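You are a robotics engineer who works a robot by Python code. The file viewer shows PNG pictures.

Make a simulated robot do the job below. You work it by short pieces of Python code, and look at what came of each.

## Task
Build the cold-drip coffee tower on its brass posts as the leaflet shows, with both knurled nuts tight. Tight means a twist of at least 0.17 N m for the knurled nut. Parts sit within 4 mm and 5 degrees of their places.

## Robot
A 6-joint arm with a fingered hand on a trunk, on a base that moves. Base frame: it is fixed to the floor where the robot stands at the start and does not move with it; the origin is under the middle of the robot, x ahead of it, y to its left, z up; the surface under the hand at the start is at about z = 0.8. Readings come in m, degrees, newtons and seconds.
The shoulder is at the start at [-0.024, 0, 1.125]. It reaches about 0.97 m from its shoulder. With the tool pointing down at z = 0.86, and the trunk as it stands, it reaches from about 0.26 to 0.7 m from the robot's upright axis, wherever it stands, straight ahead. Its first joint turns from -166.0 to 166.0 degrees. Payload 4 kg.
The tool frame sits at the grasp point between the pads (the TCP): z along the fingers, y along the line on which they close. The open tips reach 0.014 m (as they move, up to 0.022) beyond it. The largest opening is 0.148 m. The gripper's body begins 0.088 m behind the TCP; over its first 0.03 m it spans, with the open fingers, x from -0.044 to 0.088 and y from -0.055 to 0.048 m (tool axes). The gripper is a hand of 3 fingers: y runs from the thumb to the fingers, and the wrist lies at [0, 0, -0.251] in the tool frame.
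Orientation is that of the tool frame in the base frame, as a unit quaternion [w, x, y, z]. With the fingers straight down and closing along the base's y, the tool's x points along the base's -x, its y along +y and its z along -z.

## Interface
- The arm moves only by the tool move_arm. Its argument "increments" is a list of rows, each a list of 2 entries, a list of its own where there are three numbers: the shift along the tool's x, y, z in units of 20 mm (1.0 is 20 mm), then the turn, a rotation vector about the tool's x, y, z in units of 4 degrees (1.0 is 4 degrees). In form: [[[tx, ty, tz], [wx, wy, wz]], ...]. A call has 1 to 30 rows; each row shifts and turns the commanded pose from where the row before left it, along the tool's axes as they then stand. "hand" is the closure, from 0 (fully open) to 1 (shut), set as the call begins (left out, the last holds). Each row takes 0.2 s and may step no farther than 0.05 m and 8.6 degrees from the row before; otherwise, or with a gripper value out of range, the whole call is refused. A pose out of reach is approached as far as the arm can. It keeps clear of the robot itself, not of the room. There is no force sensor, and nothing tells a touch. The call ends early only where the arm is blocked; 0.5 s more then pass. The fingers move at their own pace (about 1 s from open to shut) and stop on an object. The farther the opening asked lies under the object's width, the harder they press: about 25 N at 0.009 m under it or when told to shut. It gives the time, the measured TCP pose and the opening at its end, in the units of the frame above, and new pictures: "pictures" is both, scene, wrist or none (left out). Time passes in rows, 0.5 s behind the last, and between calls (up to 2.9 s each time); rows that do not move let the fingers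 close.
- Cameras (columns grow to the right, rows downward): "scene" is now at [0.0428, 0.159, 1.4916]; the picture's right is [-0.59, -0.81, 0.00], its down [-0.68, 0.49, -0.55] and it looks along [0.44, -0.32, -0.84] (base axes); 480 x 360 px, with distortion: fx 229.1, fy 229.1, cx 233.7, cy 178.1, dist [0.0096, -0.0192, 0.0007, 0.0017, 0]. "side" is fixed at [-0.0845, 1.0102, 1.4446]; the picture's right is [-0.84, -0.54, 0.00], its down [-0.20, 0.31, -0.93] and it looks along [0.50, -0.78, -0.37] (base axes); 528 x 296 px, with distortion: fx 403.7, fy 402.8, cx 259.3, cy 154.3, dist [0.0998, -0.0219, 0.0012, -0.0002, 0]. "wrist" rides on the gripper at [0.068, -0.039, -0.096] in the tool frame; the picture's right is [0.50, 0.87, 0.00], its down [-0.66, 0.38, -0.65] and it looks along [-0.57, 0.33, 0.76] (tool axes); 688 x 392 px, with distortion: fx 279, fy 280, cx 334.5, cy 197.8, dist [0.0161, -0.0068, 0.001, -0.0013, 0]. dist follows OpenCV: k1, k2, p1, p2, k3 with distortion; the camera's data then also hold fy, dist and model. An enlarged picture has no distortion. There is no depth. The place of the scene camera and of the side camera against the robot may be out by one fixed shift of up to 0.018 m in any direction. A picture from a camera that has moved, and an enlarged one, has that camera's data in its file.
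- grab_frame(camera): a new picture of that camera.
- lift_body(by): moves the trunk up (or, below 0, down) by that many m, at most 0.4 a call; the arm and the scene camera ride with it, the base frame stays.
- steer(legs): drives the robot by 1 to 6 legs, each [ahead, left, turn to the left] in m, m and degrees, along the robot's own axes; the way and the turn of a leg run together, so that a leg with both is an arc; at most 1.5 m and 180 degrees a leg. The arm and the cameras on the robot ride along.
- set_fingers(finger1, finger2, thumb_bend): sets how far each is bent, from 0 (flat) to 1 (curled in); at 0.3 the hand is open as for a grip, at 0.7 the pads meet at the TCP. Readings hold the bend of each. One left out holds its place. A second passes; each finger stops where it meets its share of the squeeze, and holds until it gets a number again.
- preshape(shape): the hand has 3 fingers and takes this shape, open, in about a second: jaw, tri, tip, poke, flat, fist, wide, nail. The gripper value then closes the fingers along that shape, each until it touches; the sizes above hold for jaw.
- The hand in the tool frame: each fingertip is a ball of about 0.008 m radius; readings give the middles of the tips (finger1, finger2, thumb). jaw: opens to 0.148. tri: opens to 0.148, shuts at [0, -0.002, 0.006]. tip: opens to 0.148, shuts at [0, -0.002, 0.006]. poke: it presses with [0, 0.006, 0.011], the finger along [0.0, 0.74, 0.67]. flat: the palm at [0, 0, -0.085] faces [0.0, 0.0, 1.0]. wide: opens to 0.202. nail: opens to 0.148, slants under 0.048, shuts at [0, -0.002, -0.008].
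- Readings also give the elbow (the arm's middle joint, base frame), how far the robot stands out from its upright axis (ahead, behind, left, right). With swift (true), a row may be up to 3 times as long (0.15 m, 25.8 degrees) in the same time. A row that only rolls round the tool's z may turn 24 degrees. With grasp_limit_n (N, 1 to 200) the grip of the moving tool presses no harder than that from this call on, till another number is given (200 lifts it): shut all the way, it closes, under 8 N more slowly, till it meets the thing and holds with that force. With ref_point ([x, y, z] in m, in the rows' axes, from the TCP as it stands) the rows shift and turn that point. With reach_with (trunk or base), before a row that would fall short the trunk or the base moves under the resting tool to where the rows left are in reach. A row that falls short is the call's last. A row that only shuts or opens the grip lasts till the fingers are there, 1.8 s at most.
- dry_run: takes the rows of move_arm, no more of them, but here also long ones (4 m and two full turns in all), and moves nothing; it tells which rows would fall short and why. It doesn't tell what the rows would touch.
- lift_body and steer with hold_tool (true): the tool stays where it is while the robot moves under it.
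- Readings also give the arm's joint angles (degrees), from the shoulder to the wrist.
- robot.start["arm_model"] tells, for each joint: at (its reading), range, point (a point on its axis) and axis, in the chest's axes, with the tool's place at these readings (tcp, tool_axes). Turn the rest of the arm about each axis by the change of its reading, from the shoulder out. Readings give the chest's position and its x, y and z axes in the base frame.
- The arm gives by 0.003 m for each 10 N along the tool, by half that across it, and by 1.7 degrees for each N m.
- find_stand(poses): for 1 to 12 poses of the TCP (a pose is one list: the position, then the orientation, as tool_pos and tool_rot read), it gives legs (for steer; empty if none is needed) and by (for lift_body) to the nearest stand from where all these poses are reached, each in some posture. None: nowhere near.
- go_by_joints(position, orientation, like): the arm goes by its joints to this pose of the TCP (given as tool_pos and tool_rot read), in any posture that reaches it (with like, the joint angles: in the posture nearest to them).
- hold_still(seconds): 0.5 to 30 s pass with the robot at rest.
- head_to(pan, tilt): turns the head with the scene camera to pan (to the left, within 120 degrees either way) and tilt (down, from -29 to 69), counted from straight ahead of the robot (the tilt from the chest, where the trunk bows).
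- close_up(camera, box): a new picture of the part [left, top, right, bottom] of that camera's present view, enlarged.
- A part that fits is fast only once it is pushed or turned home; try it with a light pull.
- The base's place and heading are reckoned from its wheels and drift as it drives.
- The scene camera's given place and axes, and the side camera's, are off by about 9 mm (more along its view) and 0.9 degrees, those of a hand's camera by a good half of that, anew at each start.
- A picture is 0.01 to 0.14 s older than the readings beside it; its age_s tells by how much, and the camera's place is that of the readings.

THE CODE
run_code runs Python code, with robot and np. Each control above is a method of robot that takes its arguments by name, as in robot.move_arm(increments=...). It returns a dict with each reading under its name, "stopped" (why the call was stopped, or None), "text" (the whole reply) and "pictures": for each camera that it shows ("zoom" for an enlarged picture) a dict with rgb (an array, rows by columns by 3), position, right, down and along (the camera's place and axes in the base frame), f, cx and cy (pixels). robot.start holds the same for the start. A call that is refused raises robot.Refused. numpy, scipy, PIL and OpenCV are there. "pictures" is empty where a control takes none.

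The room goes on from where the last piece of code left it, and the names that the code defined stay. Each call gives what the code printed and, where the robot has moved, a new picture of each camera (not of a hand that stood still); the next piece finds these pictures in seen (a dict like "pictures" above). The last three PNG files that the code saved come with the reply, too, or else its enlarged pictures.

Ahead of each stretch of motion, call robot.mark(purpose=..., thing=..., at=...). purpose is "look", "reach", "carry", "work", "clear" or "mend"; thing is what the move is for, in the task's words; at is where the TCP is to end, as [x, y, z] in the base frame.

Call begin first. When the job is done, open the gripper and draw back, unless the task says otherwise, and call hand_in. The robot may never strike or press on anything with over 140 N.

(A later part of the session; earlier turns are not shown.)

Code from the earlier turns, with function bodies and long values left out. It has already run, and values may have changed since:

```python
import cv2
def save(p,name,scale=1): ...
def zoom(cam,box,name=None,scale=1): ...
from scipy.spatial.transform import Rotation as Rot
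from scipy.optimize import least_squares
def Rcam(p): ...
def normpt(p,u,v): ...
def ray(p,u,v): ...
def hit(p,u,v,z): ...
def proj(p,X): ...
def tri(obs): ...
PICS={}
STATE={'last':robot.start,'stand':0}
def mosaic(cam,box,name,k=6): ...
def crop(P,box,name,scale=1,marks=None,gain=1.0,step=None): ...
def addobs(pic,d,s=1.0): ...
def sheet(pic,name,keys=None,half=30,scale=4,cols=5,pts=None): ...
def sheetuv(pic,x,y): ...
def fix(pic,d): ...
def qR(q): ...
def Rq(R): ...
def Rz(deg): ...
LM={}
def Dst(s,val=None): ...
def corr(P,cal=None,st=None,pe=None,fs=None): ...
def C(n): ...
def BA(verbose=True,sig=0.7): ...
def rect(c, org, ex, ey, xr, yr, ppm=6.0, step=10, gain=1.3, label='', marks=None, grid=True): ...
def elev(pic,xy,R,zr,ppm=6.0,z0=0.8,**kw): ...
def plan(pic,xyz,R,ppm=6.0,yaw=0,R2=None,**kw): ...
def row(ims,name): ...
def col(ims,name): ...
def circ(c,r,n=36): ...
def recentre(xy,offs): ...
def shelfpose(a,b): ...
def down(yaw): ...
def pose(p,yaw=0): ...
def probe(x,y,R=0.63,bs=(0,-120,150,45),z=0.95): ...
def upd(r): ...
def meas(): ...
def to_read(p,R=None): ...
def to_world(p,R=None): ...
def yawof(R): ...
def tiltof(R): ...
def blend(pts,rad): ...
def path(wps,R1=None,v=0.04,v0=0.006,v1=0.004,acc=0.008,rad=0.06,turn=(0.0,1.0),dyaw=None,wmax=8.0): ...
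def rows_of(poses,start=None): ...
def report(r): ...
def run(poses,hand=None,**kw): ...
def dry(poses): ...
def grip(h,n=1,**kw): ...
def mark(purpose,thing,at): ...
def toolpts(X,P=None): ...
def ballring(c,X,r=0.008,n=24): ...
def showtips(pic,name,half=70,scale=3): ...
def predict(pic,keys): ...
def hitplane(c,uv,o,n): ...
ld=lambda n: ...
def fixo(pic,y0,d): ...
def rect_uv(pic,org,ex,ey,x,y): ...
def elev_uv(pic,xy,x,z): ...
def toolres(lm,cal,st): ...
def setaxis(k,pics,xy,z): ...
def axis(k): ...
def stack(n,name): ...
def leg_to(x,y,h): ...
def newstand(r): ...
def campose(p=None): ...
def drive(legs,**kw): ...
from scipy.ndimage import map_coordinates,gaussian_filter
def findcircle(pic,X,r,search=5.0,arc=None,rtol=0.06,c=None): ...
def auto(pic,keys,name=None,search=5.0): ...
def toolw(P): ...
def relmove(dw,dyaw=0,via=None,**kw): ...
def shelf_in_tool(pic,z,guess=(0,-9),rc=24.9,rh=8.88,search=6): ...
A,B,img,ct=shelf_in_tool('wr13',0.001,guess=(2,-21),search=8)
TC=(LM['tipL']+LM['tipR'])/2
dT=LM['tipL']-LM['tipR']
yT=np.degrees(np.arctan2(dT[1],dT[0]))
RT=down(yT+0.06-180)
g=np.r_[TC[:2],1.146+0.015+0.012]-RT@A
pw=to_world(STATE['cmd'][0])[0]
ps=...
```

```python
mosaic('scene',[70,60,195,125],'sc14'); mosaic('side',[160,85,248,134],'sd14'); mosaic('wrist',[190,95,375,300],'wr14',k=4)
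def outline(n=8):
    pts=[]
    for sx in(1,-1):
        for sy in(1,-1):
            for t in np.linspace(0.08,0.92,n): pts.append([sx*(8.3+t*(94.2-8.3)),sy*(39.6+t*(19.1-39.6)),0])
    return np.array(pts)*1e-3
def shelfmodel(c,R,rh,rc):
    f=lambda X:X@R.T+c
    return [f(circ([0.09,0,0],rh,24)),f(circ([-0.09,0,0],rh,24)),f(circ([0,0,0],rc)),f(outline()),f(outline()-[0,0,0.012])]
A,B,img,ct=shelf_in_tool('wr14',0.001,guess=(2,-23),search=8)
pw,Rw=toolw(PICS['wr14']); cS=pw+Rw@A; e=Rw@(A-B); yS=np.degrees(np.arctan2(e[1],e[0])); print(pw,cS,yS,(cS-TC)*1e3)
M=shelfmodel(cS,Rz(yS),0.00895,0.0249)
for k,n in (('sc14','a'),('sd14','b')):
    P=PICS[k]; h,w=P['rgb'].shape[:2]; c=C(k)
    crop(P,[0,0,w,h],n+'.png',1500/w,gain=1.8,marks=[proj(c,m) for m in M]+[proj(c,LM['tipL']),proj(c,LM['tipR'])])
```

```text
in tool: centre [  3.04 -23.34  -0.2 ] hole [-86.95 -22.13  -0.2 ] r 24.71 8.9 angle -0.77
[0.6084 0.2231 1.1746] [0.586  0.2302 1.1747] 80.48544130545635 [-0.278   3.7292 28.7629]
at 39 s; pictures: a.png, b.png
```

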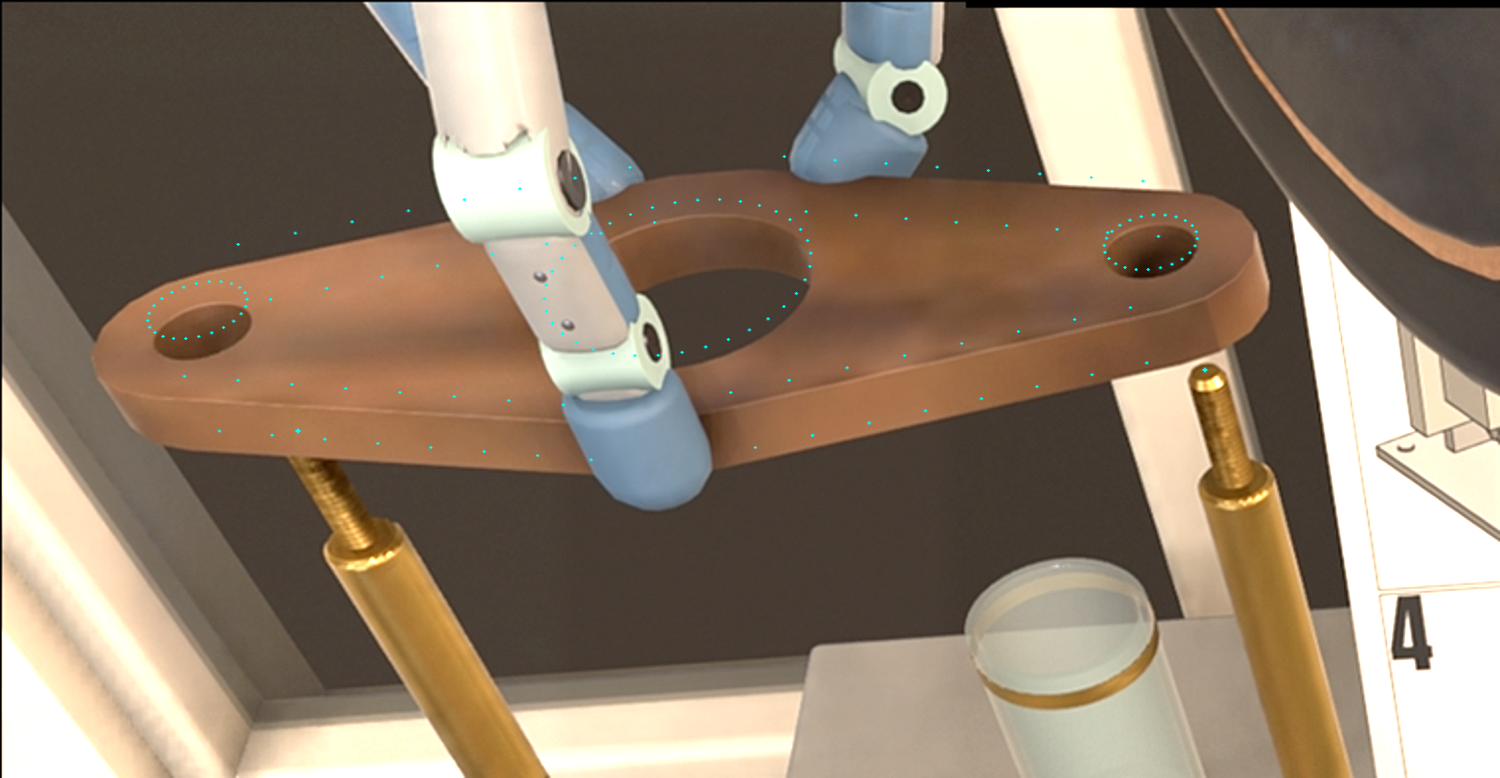

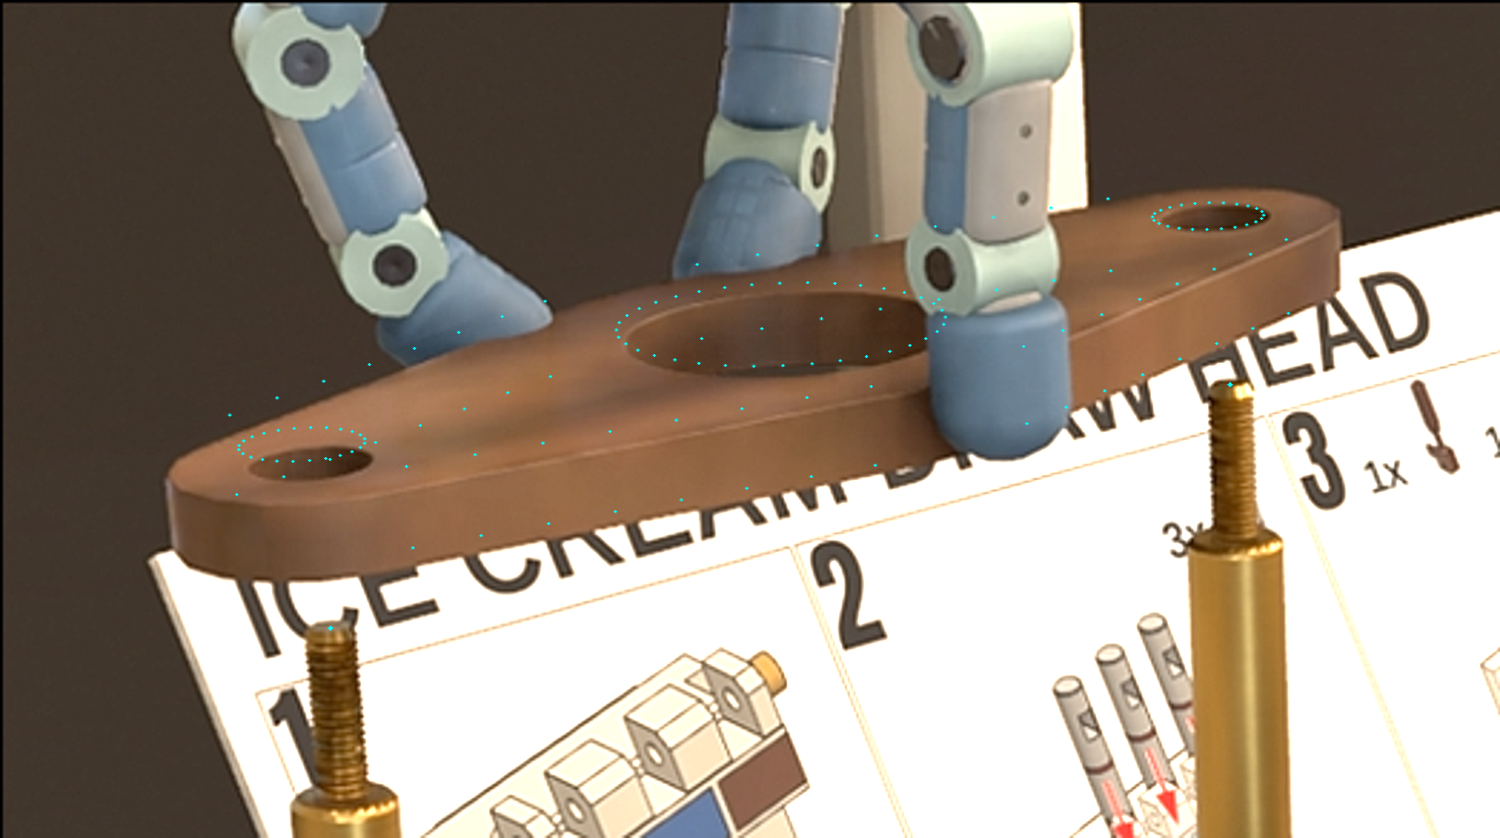

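```python
def edgefit(x0,model,scale,iters=(8,5,3,2,2),prior=None,blur=0.9):
    """model(x)->list of (cam,P,Q): P points on edges, Q a little along the edge"""
    x=np.array(x0,float); cache={}
    def img(c):
        k=id(c['rgb'])
        if k not in cache: cache[k]=cv2.GaussianBlur(np.sqrt(c['rgb'].astype(np.float32)),(0,0),blur)
        return cache[k]
    for w in iters:
        T=[]
        for c,P,Q in model(x):
            u=proj(c,P); t=proj(c,Q)-u; t/=np.linalg.norm(t,axis=1)[:,None]; n=np.c_[-t[:,1],t[:,0]]
            ww=w*c.get('ws',1); s=np.arange(-ww-1,ww+1.01,0.25); prof=0
            for a in(-1.5,0,1.5):
                G=(u+a*t)[:,None,:]+s[None,:,None]*n[:,None,:]
                prof=prof+np.stack([map_coordinates(img(c)[...,k],[G[...,1],G[...,0]],order=1,mode='nearest') for k in range(3)],-1)/3
            g=np.linalg.norm(prof[:,8:]-prof[:,:-8],axis=2); ss=s[4:-4]
            gw=g*np.exp(-0.5*(ss/(1.2*ww))**2); i=gw.argmax(1); ar=np.arange(len(u))
            ok=(g[ar,i]>0.25)&(i>0)&(i<len(ss)-1)&(u[:,0]>5)&(u[:,1]>5)&(u[:,0]<c['rgb'].shape[1]-5)&(u[:,1]<c['rgb'].shape[0]-5)
            T.append((u+ss[i][:,None]*n,n,ok*np.minimum(1,g[ar,i]/0.8)/c.get('ws',1)))
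        def res(y):
            y=y*scale
            o=[((proj(c,P)-tg)*n).sum(1)*wt for (c,P,Q),(tg,n,wt) in zip(model(y),T)]
            if prior is not None: o.append(prior(y))
            return np.concatenate(o)
        s=least_squares(res,x/scale,loss='cauchy',f_scale=0.25*w+0.1); x=s.x*scale
    r=res(x/scale); r=r[r!=0]
    return x,np.median(abs(r)),len(r)
def circE(c,r,n=24,R=np.eye(3),arc=(0,360)):
    t=np.radians(np.linspace(arc[0],arc[1],n,endpoint=(arc[1]-arc[0]<360))); f=lambda t:np.array(c)+np.c_[r*np.cos(t),r*np.sin(t),0*t]@R.T
    return f(t),f(t+0.01)
def silh(cam,base,r,z0,z1,n=12,ax=(0,0,1)):
    ax=np.array(ax,float); base=np.array(base,float); d=base-cam['position']; d-=ax*(d@ax); D=np.linalg.norm(d); d/=D; l=np.cross(ax,d); k=r/D; P=[]
    for sg in(1,-1): P.append(base+sg*l*r*np.sqrt(1-k*k)-d*r*k+np.outer(np.linspace(z0,z1,n),ax))
    P=np.vstack(P); return P,P+ax*1e-4
def rotcam(c,rv):
    R=Rot.from_rotvec(rv).as_matrix(); d=dict(c)
    for k in('right','down','along'): d[k]=R@c[k]
    return d
ZS=1.1196
def anchor(pic,z0=1.06,z1=1.112,shoulder=True,posts=('tipL','tipR')):
    c=C(pic)
    def model(x):
        d=rotcam(c,x[:3]); out=[]
        for k in posts:
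            b=np.r_[LM[k][:2],0]; out.append((d,*silh(d,b,x[3],z0,z1,20)))
            if shoulder:
                az=np.degrees(np.arctan2(*(b[:2]-d['position'][:2])[::-1]))
                for a in((40,85),(-85,-40)): out.append((d,*circE(b+[0,0,ZS-0.0005],x[3]-0.0003,6,arc=(az+a[0],az+a[1]))))
        return out
    x,m,n=edgefit([0,0,0,0.008],model,np.array([1e-3]*4),iters=(4,3,2),prior=lambda x:x[:3]/0.004)
    print(pic,'anchor deg',np.degrees(x[:3]).round(3),'r',(x[3]*1e3).round(2),'res',m.round(2),n)
    return rotcam(c,x[:3])
def shelfedges(cam,c,R,rh,rc):
    out=[circE(c+R@[sx*0.09,0,0],rh,24,R) for sx in(1,-1)]+[circE(c,rc,36,R)]
    O=outline(10); Tn=np.array([[sx*85.9,-sy*20.5,0] for sx in(1,-1) for sy in(1,-1) for _ in range(10)])*1e-6
    out.append((O@R.T+c,(O+Tn)@R.T+c))
    N=np.c_[np.sign(O[:,0])*20.5,np.sign(O[:,1])*85.9,0*O[:,0]]@R.T; vis=((cam['position']-(O@R.T+c))*N).sum(1)>0.1*88*np.linalg.norm(cam['position']-c)
    Ob=O[vis]-[0,0,0.012]
    if vis.any(): out.append((Ob@R.T+c,(Ob+Tn[vis])@R.T+c))
    return np.vstack([a for a,b in out]),np.vstack([b for a,b in out])
def fitshelf(cams,c0,R0,rh,rc,iters=(8,5,3,2,2),name='a.png'):
    pose_=lambda x:(c0+x[:3],Rot.from_rotvec(x[3:6]).as_matrix()@R0)
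    E=[shelfedges(cam,np.array(c0),R0,rh,rc) for cam in cams]; E=[((P-c0)@R0,(Q-c0)@R0) for P,Q in E]
    def model(x):
        c,R=pose_(x); return [(cam,P@R.T+c,Q@R.T+c) for cam,(P,Q) in zip(cams,E)]
    x,m,n=edgefit(np.zeros(6),model,np.array([1e-3]*3+[1e-2]*3),iters); c,R=pose_(x)
    L_,R_=c+R@[0.09,0,0],c-R@[0.09,0,0]
    print('fit res',m.round(2),n,'centre-TC',((c-TC)*1e3).round(2),'yaw err',(np.degrees(np.arctan2(R[1,0],R[0,0]))-yT).round(2),'normal deg',np.degrees(R[:2,2]).round(2))
    print('  holes - tips (mm): L',((L_-LM['tipL'])*1e3).round(2),'R',((R_-LM['tipR'])*1e3).round(2))
    ims=[]
    for cam,P,Q in model(x):
        u=proj(cam,P); b=[u[:,0].min()-45,u[:,1].min()-25,u[:,0].max()+45,u[:,1].max()+70]
        ims.append(crop(cam,b,None,min(1300/(b[2]-b[0]),600/(b[3]-b[1])),gain=1.6,marks=[u,proj(cam,LM['tipL']),proj(cam,LM['tipR'])]))
    col(ims,name); return c,R
ca=anchor('sc14'); cb=anchor('sd14',z0=1.09)
k1=PICS['sc14']['rgb'].shape[1]/1500; k2=PICS['sd14']['rgb'].shape[1]/1500
hL=tri([(ca,203*k1,331*k1),(cb,311*k2,463*k2)]); hR=tri([(ca,1151*k1,251*k1),(cb,1213*k2,217*k2)]); print(hL,hR)
def frame(hL,hR):
    ex=(hL-hR)/np.linalg.norm(hL-hR); ey=np.cross([0,0,1],ex); ey/=np.linalg.norm(ey); return (hL+hR)/2,np.c_[ex,ey,np.cross(ex,ey)]
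cS,RS=fitshelf([ca,cb],*frame(hL[0],hR[0]),0.00895,0.0249)
```

```text
sc14 anchor deg [ 0.182 -0.018 -0.133] r 8.02 res 0.23 106
sd14 anchor deg [ 0.031  0.008 -0.004] r 7.84 res 0.23 67
(array([0.5992, 0.3191, 1.1718]), [np.float64(0.0003924589532010104), np.float64(0.00039245895320127257)]) (array([0.5698, 0.1415, 1.1738]), [np.float64(4.0395618647002436e-05), np.float64(4.0395618647035234e-05)])
fit res 0.3 261 centre-TC [-1.52  4.09 26.84] yaw err 0.52 normal deg [0.63 0.65]
  holes - tips (mm): L [-2.33  4.25 25.7 ] R [-0.72  3.93 27.98]
at 39 s; pictures: a.png
```

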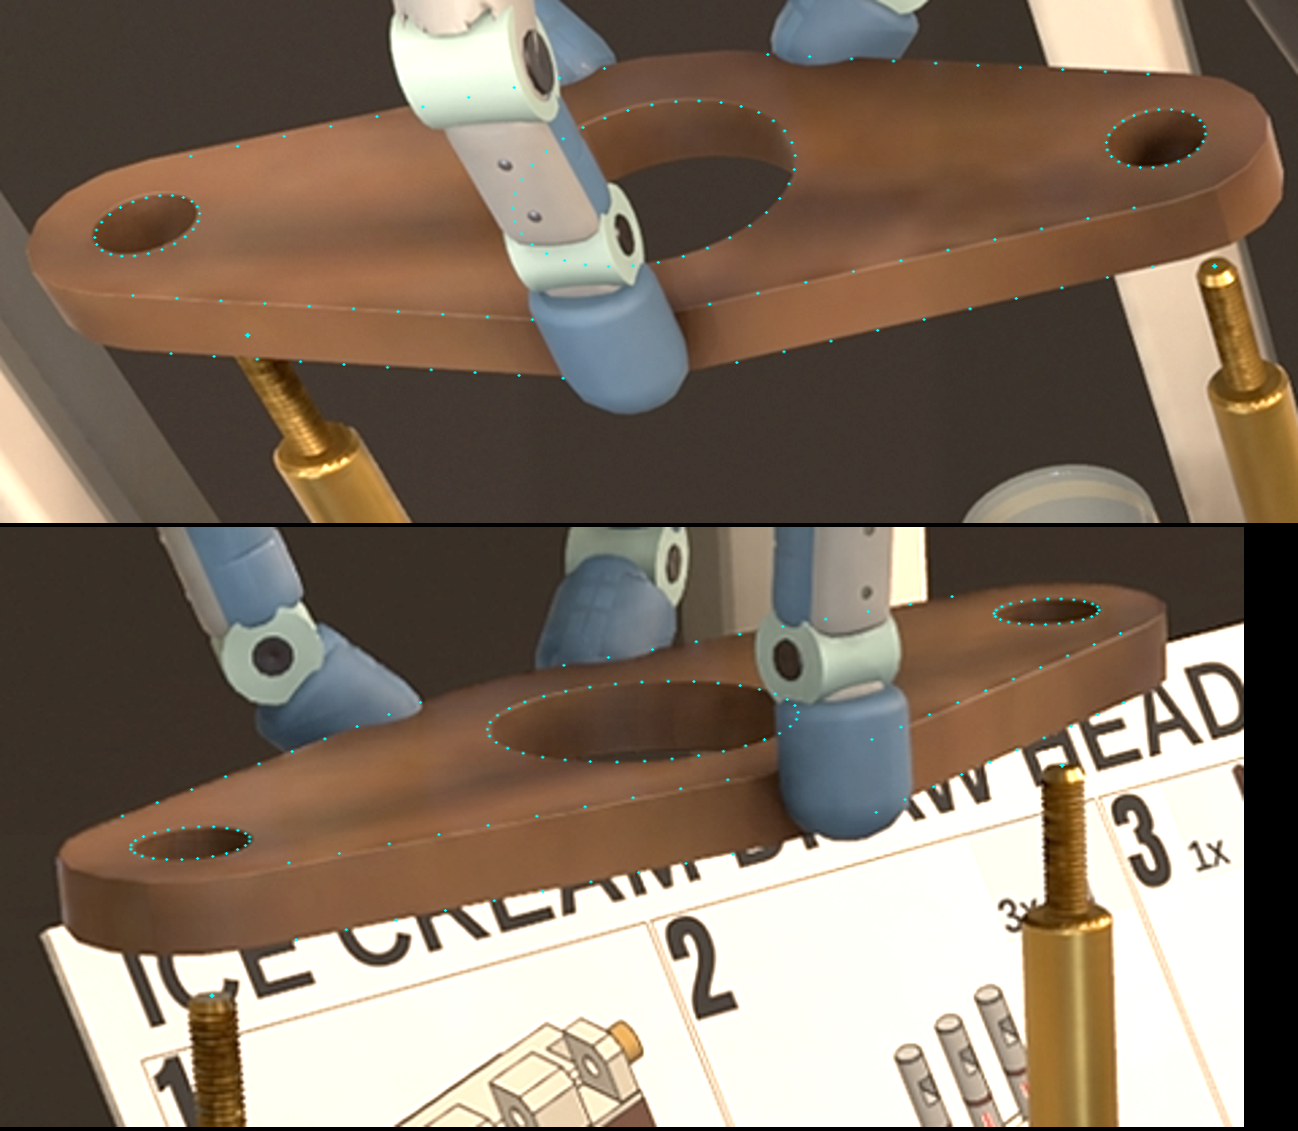

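```python
def correct(c,R,ctar,Rtar,first=None,settle=1,**kw):
    """move the held thing from pose (c,R) to (ctar,Rtar); first: height by which it is lined up"""
    pw,Rw=to_world(*STATE['cmd']); dR=Rtar@R.T
    goal=np.array(ctar)+dR@(pw-c); wps=[goal]; turn=(0,1)
    if first is not None:
        v=goal.copy(); v[2]=pw[2]-first; wps=[v,goal]; turn=(0,max(0.2,first/abs(goal[2]-pw[2])))
    ps=path(wps,dR@Rw,turn=turn,rad=0.004,**kw)
    return ps+[ps[-1]]*settle
ps=correct(cS,RS,[TC[0],TC[1]+0.0008,ZS+0.004+0.012],Rz(yT),first=0.010,v=0.008,v0=0.004,v1=0.002,acc=0.003)
r=run(ps)
def look_shelf(n,c0,R0,rh=0.00895,rc=0.0249,z=(1.04,1.10),shoulder=False,iters=(8,5,3,2,2)):
    cams=[]
    for cam,pre in(('scene','sc'),('side','sd')):
        g=robot.grab_frame(camera=cam)['pictures'][cam]
        pts=np.vstack([c0+R0@[sx*0.112,0,0] for sx in(1,-1)]+[c0+R0@[0,sy*0.042,0] for sy in(1,-1)]+[[*LM[k][:2],zz] for k in('tipL','tipR') for zz in z])
        u=proj(g,pts); mosaic(cam,[u[:,0].min()-9,u[:,1].min()-9,u[:,0].max()+9,u[:,1].max()+9],pre+n)
        cams.append(anchor(pre+n,z[0],z[1],shoulder))
    return fitshelf(cams,np.array(c0),R0,rh,rc,iters)+(cams,)
```

```text
t 40.7 stopped None | world [0.6086 0.2207 1.1368] yaw -100.23 tilt [0.36 0.46] | meas-cmd mm [-1.4  3.5 -0.4] deg [-0.19  0.27  0.37]
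   width 0.0748 tips [[0.0251, 0.0172, 0.0041], [-0.022, 0.0179, 0.0038], [0.001, -0.0677, 0.0032]] q [-7.0, 31.5, 0.0, 57.9, -0.7, 82.5, 37.6] trunk [-0.275, 0.042]
at 41 s; pictures: scene, wrist, side
```

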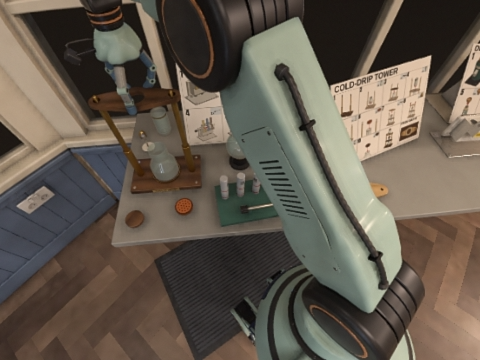

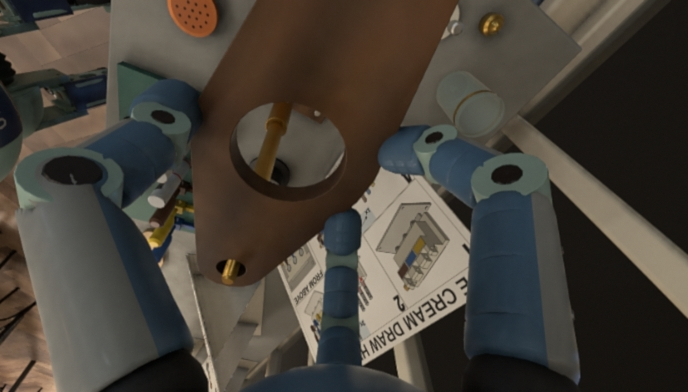

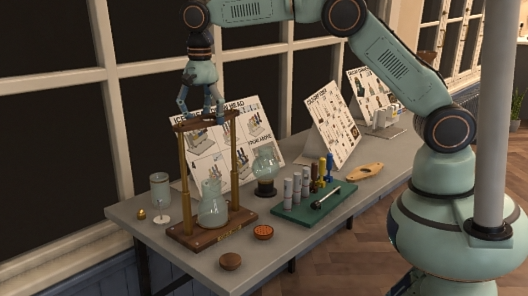

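```python
cS,RS,cams=look_shelf('15',np.array([TC[0],TC[1]+0.0008,ZS+0.016]),Rz(yT),z=(1.03,1.085))
p,R=campose(); print(to_world(p,R)[0],yawof(to_world(p,R)[1]),tiltof(R))
```

```text
sc15 anchor deg [ 0.066 -0.283 -0.017] r 7.87 res 0.05 83
sd15 anchor deg [-0.09  -0.071 -0.002] r 7.93 res 0.21 82
fit res 0.27 261 centre-TC [-0.88 -0.54 -7.4 ] yaw err 0.56 normal deg [0.01 0.26]
  holes - tips (mm): L [-1.75 -0.36 -7.77] R [-0.01 -0.72 -7.02]
[0.609  0.2201 1.1371] -100.29800787568644 [0.4511 0.3547]
at 41 s; pictures: a.png
```

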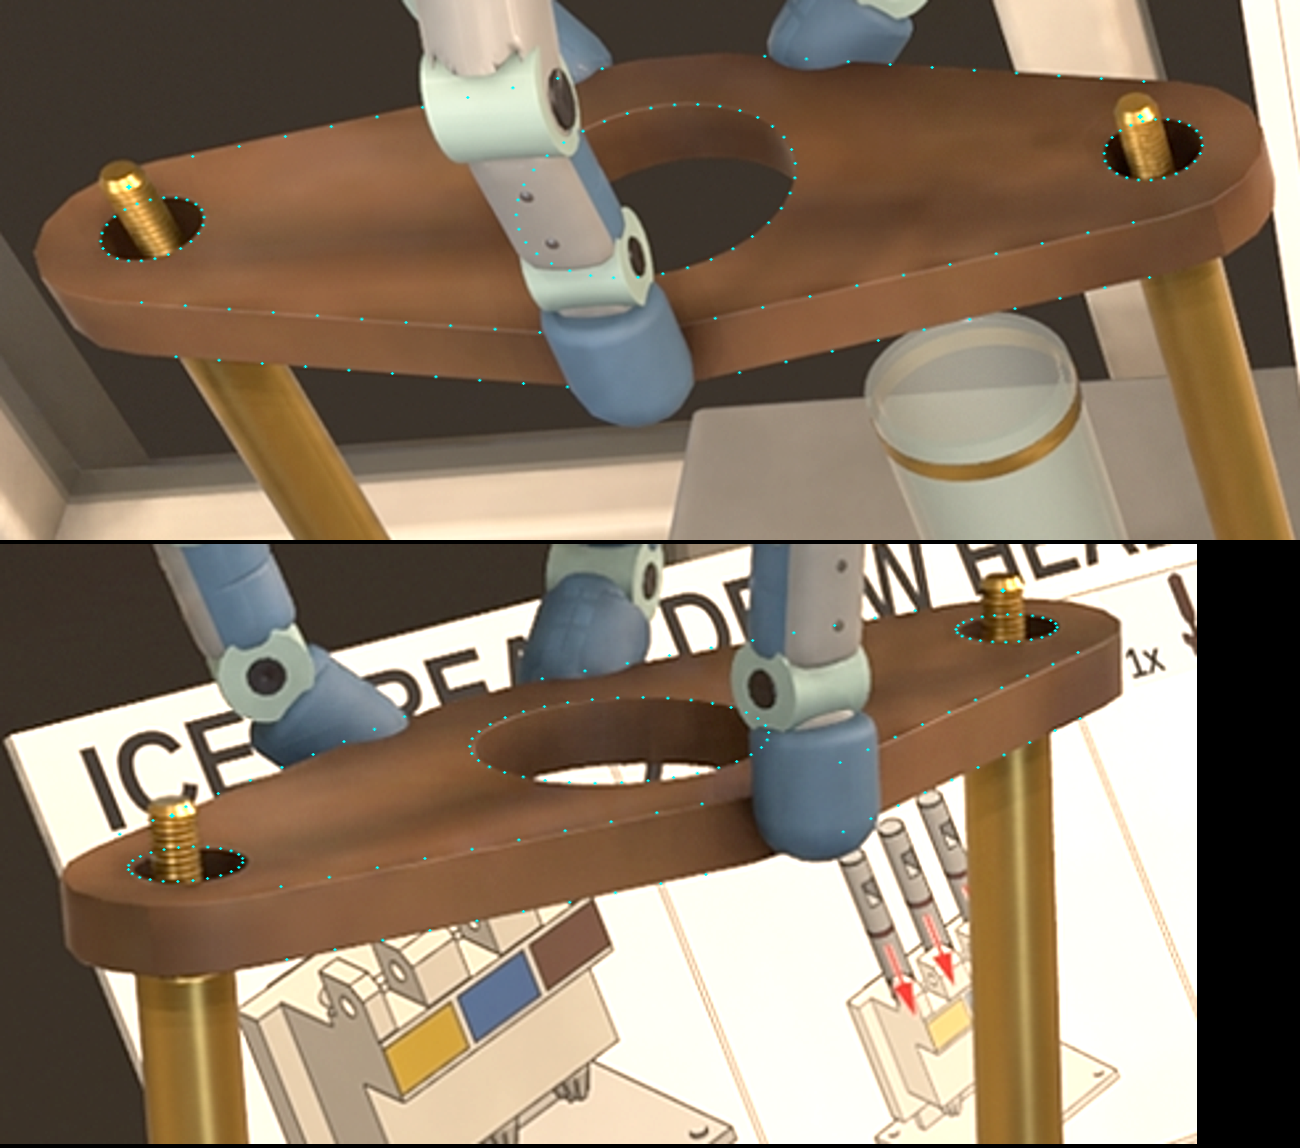

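```python
def anchor(pic,z0=1.06,z1=1.112,shoulder=True,posts=('tipL','tipR'),tips=('tipL','tipR')):
    c=C(pic)
    def model(x):
        d=rotcam(c,x[:3]); out=[]
        for k in posts:
            b=np.r_[LM[k][:2],0]; out.append((d,*silh(d,b,x[3],z0,z1,20)))
            az=np.degrees(np.arctan2(*(b[:2]-d['position'][:2])[::-1]))
            if shoulder:
                for a in((40,85),(-85,-40)): out.append((d,*circE(b+[0,0,ZS-0.0005],x[3]-0.0003,6,arc=(az+a[0],az+a[1]))))
            if k in tips: out.append((d,*circE(LM[k],0.0029,12,arc=(az-55,az+55))))
        return out
    x,m,n=edgefit([0,0,0,0.008],model,np.array([1e-3]*4),iters=(4,3,2),prior=lambda x:x[:3]/0.0012)
    print(pic,'anchor deg',np.degrees(x[:3]).round(3),'r',(x[3]*1e3).round(2),'res',m.round(2),n)
    return rotcam(c,x[:3])
cams=[anchor('sc15',1.03,1.085,False),anchor('sd15',1.03,1.085,False)]
cS,RS=fitshelf(cams,cS-[0,0,0.002],RS,0.00895,0.0249)
```

```text
sc15 anchor deg [ 0.007 -0.05  -0.018] r 7.87 res 0.48 107
sd15 anchor deg [-0.012  0.024  0.005] r 7.93 res 0.23 104
fit res 0.26 263 centre-TC [-1.88 -0.81 -9.81] yaw err 0.68 normal deg [0.41 0.19]
  holes - tips (mm): L [ -2.92  -0.6  -10.17] R [-0.84 -1.02 -9.45]
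at 41 s; pictures: a.png
```

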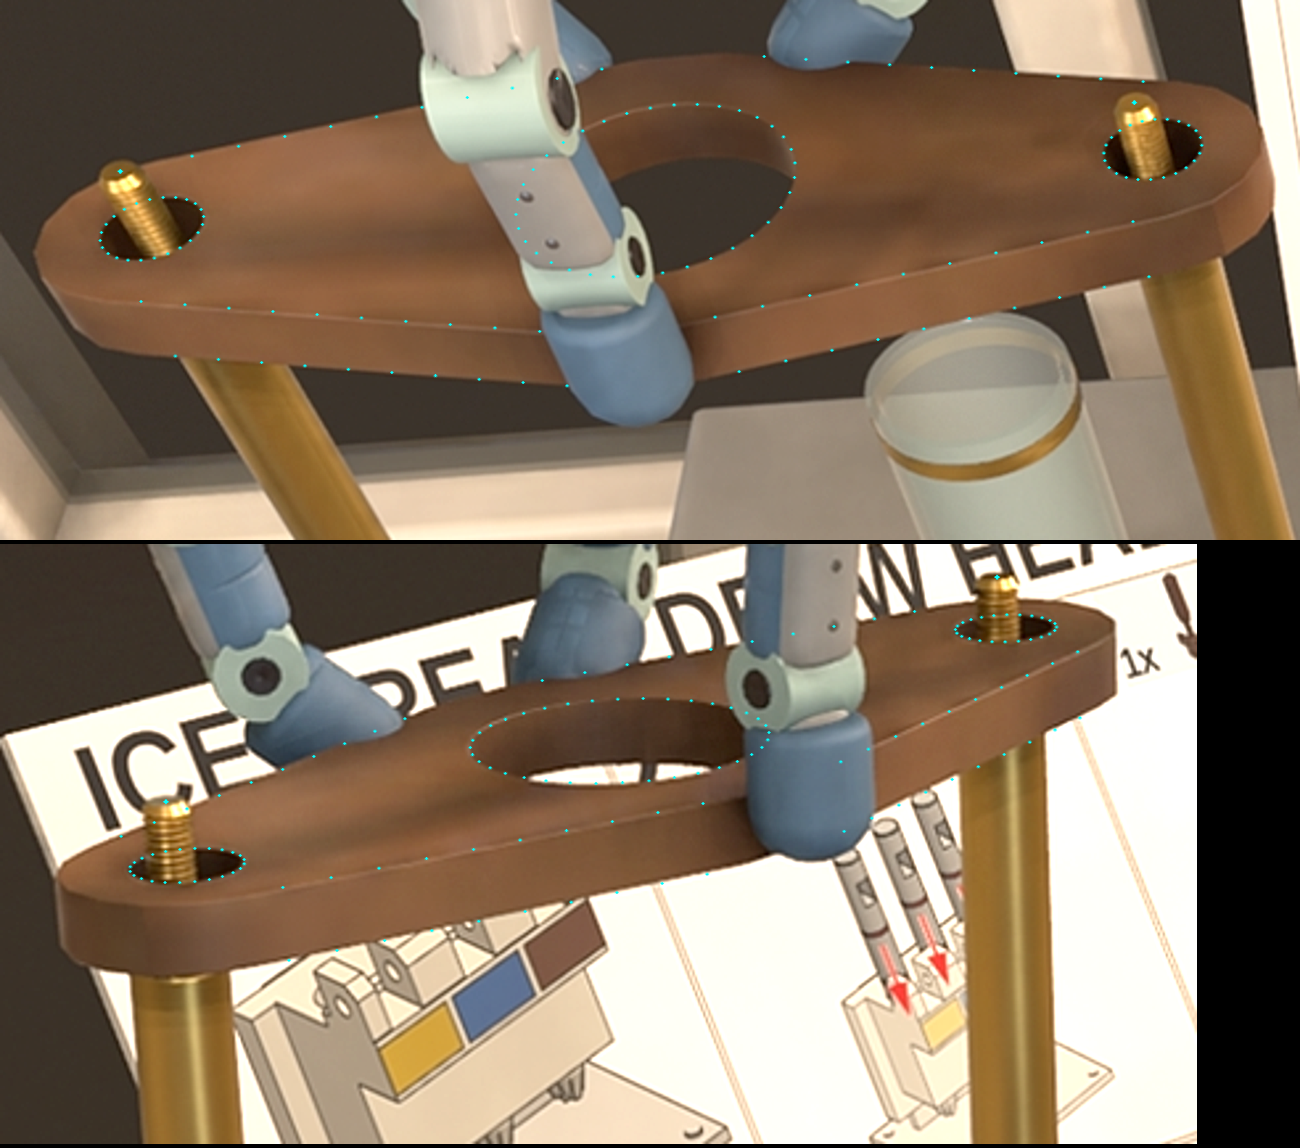

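```python
def holeviews(cams,name,zr=(322,350),R=14,ppm=22):
    col([row([elev(c,LM[k],R,zr,ppm,step=2,gain=1.7,grid=False) for k in('tipL','tipR')],None) for c in cams],name)
holeviews(cams,'a.png')
```

```text
at 41 s; pictures: a.png
```

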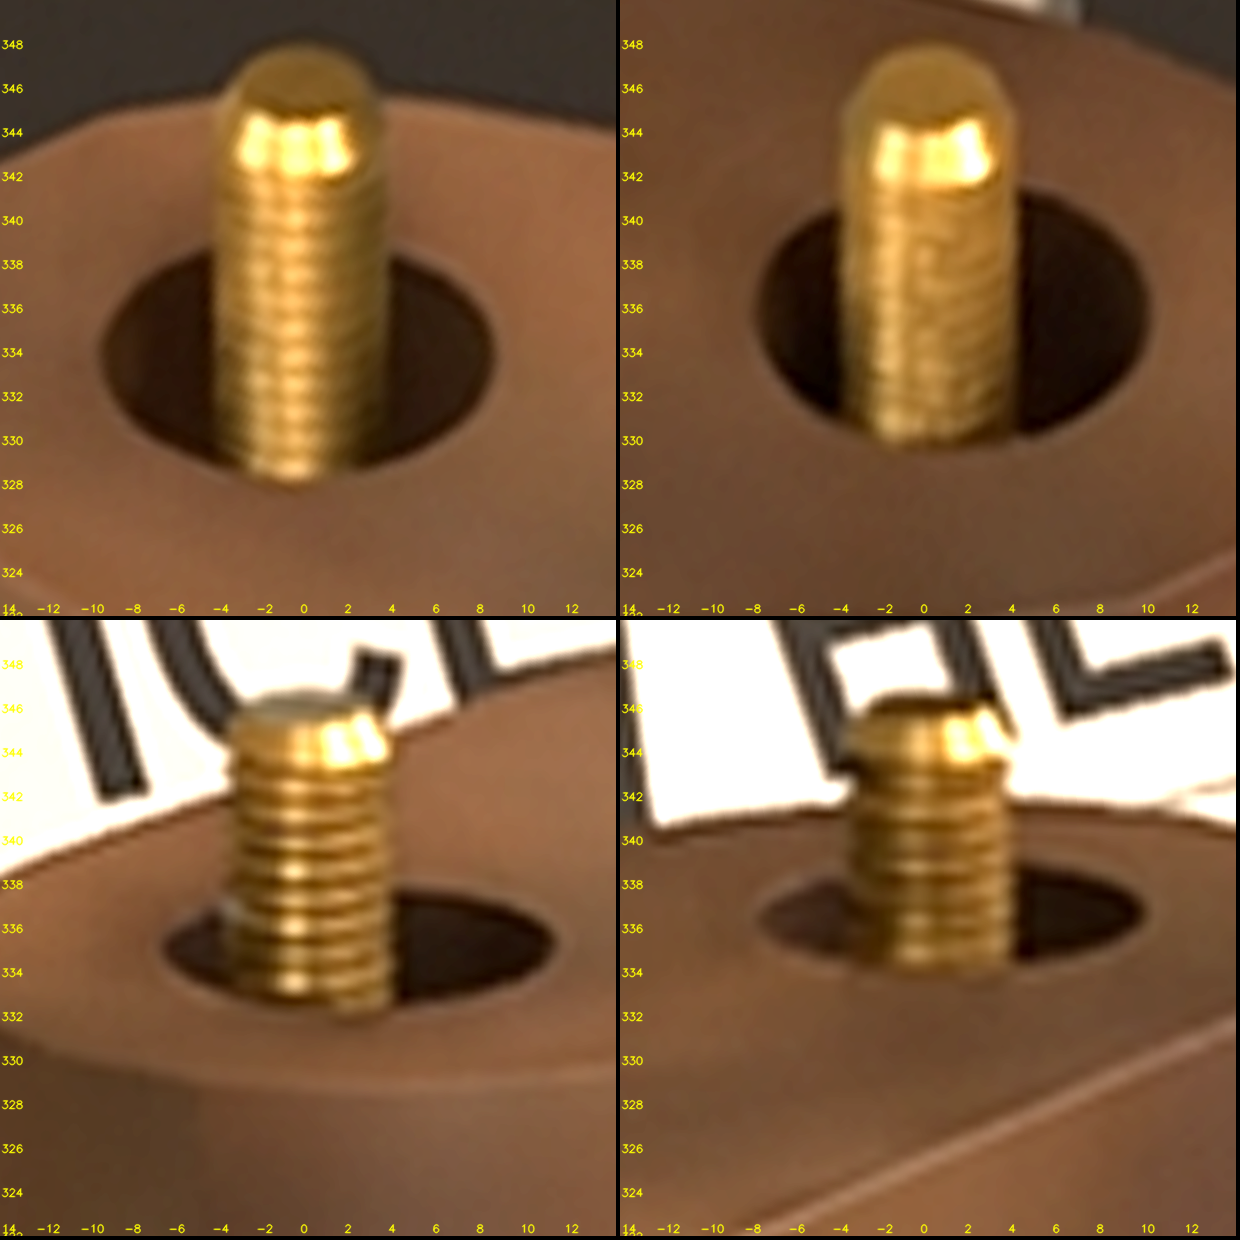

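```python
cS=np.r_[TC[:2]+[-0.0013,-0.00086],TC[2]-0.010]
ps=correct(cS,Rz(yT+0.6),[TC[0],TC[1],cS[2]-0.002],Rz(yT),v=0.0012,v0=0.001,v1=0.001)
r=run(ps)
def quick(n,zc,dz=0.03):
    cams=[]
    for cam,pre in(('scene','sc'),('side','sd')):
        g=robot.grab_frame(camera=cam)['pictures'][cam]
        u=proj(g,[[*LM[k][:2],zz] for k in('tipL','tipR') for zz in(zc-dz,zc+dz)]); mosaic(cam,[u[:,0].min()-12,u[:,1].min()-6,u[:,0].max()+12,u[:,1].max()+6],pre+n)
        cams.append(C(pre+n))
    return cams
cams=quick('16',1.13,0.02); holeviews(cams,'a.png')
```

```text
t 41.7 stopped None | world [0.6104 0.2203 1.1341] yaw -101.29 tilt [0.63 0.67] | meas-cmd mm [-0.9  2.4 -1.1] deg [ 0.03  0.01 -0.09]
   width 0.0748 tips [[0.0251, 0.0172, 0.0041], [-0.022, 0.0179, 0.0038], [0.001, -0.0677, 0.0032]] q [-6.7, 31.5, 0.0, 58.3, -0.4, 81.7, 38.3] trunk [-0.275, 0.042]
at 42 s; pictures: scene, wrist, side, a.png
```

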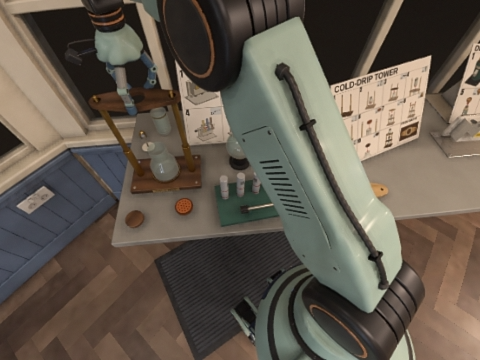

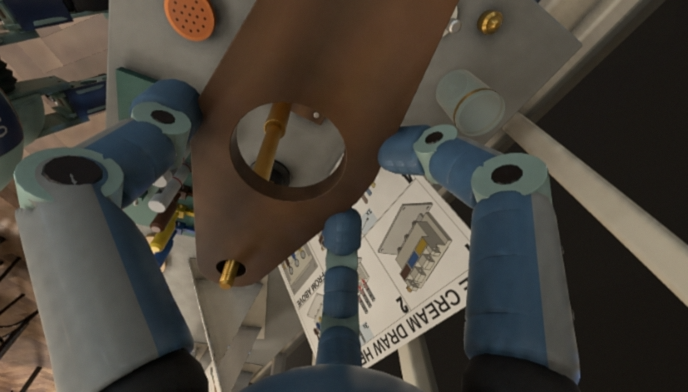

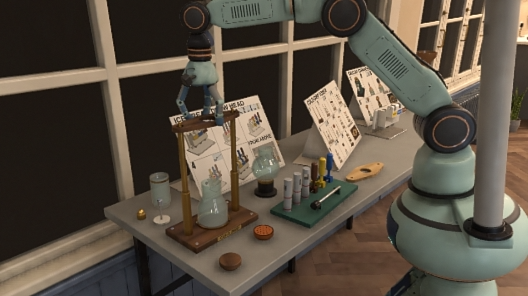

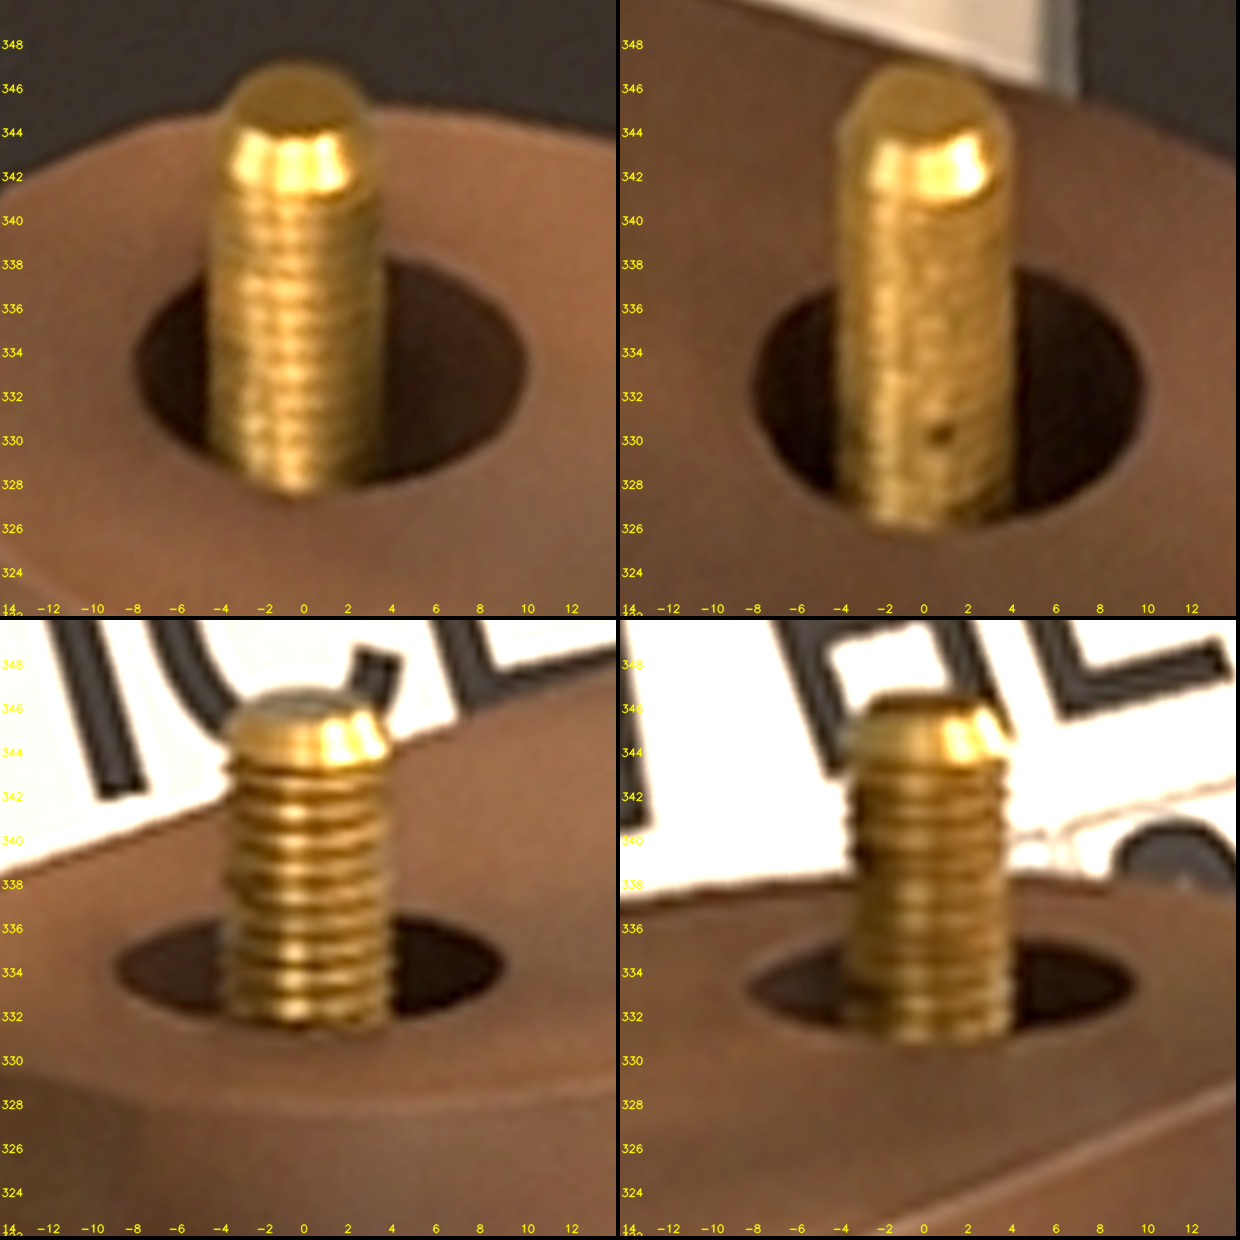

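```python
def lat2xy(cams,k,offs):
    A=[]
    for c in cams:
        d=LM[k][:2]-c['position'][:2] if isinstance(k,str) else np.array(k[:2])-c['position'][:2]; d/=np.linalg.norm(d); A.append([d[1],-d[0]])
    return np.linalg.solve(np.array(A),np.array(offs,float))
print(lat2xy(cams,'tipL',[1.52,0.1]),lat2xy(cams,'tipR',[1.02,0.55]))
cS=np.r_[TC[:2]+[0.00055,-0.0011],TC[2]-0.012]
ps=correct(cS,Rz(yT-0.25),[TC[0],TC[1],cS[2]-0.0005],Rz(yT),v=0.0015,v0=0.0015,v1=0.0015,settle=4)
r=run(ps)
cams=quick('17',1.13,0.02); holeviews(cams,'a.png')
```

```text
[ 1.07   -1.2254] [ 0.0779 -1.0177]
t 42.7 stopped None | world [0.6107 0.2215 1.1343] yaw -100.81 tilt [0.49 0.85] | meas-cmd mm [-0.   2.4 -0.4] deg [0.21 0.15 0.15]
   width 0.0748 tips [[0.0251, 0.0172, 0.0041], [-0.022, 0.0179, 0.0038], [0.001, -0.0677, 0.0032]] q [-7.0, 31.7, 0.0, 58.1, -0.4, 81.8, 38.1] trunk [-0.275, 0.042]
at 43 s; pictures: scene, wrist, side, a.png
```

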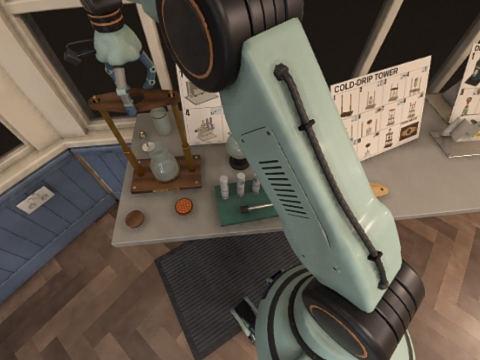

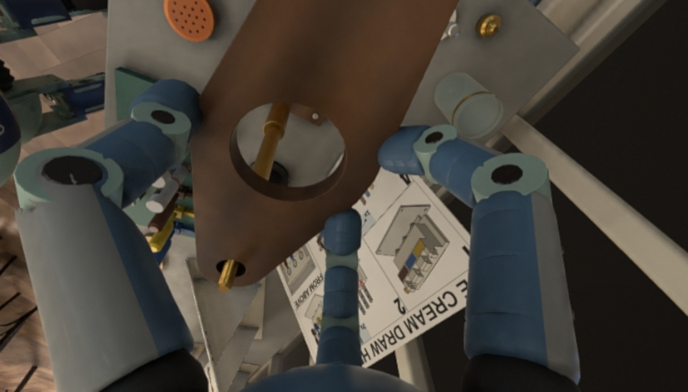

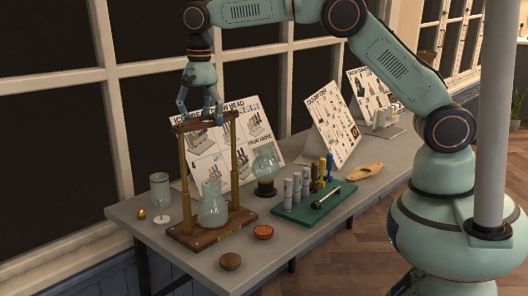

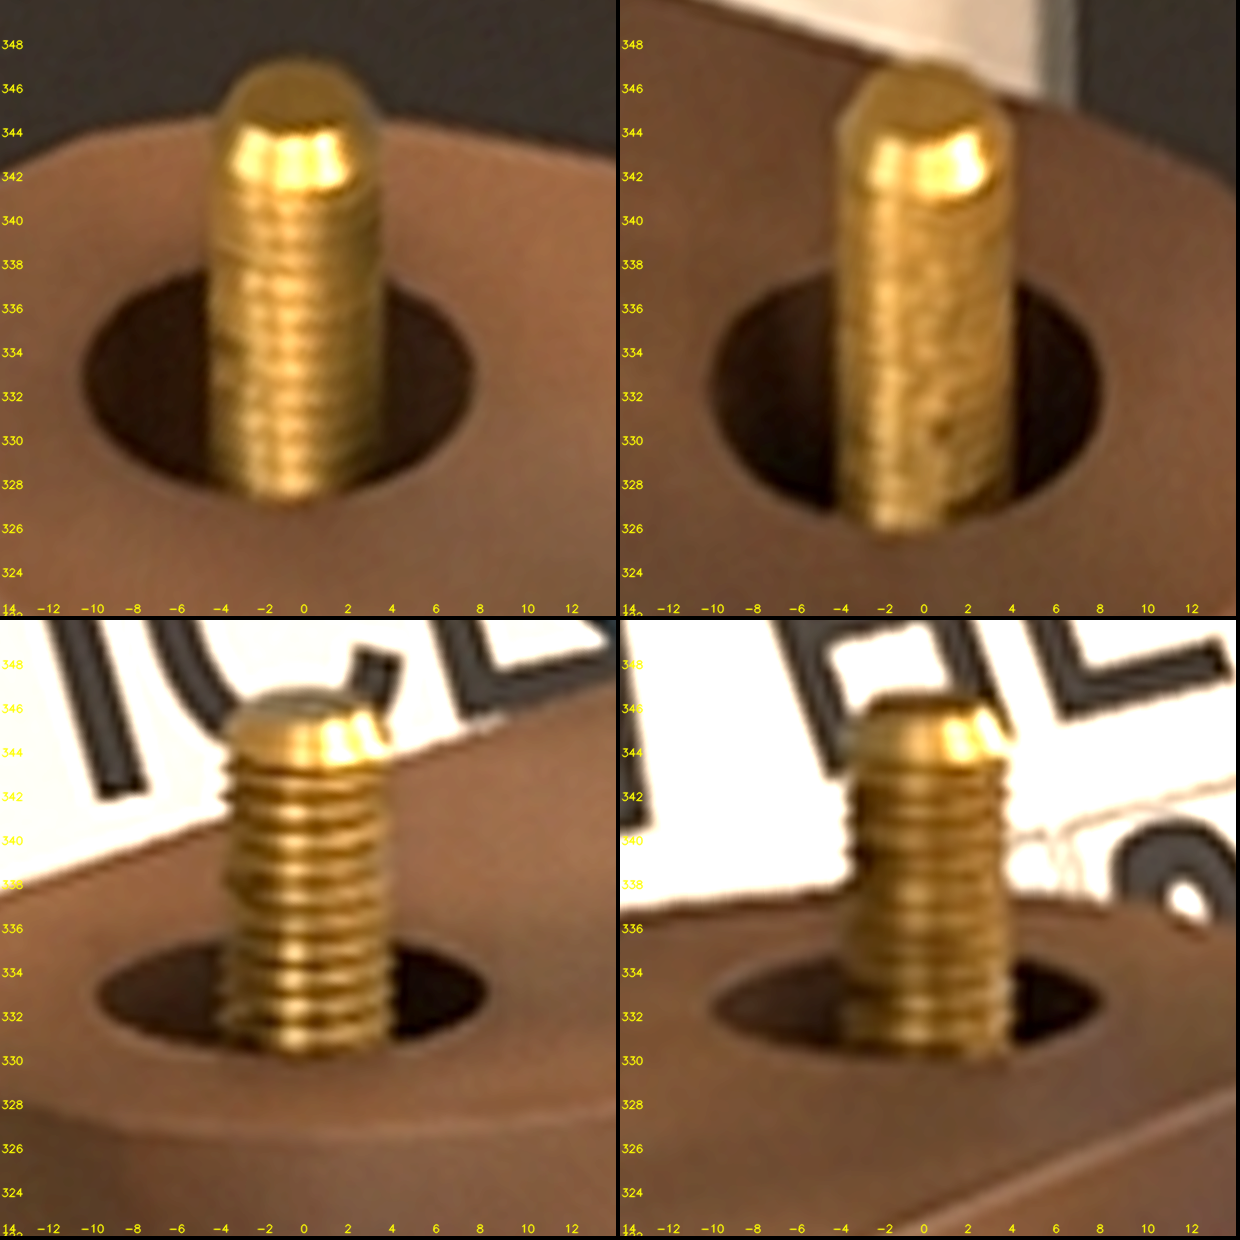

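```python
ps=relmove([-0.0003,-0.0006,-0.007],via=np.array([-0.0003,-0.0006,-0.0006]),v=0.002,v0=0.0008,v1=0.002,acc=0.001,rad=0.0003)
r=run(ps)
cams=quick('18',1.13,0.02); holeviews(cams,'a.png',zr=(314,348),ppm=16)
```

```text
t 43.8 stopped None | world [0.6106 0.221  1.1271] yaw -100.97 tilt [0.66 1.  ] | meas-cmd mm [ 0.2  2.5 -0.6] deg [ 0.35 -0.02 -0.01]
   width 0.0749 tips [[0.0254, 0.0166, 0.0045], [-0.0205, 0.017, 0.0025], [0.001, -0.0677, 0.0032]] q [-6.8, 31.6, 0.0, 59.4, -0.4, 80.5, 38.0] trunk [-0.275, 0.042]
at 44 s; pictures: scene, wrist, side, a.png
```

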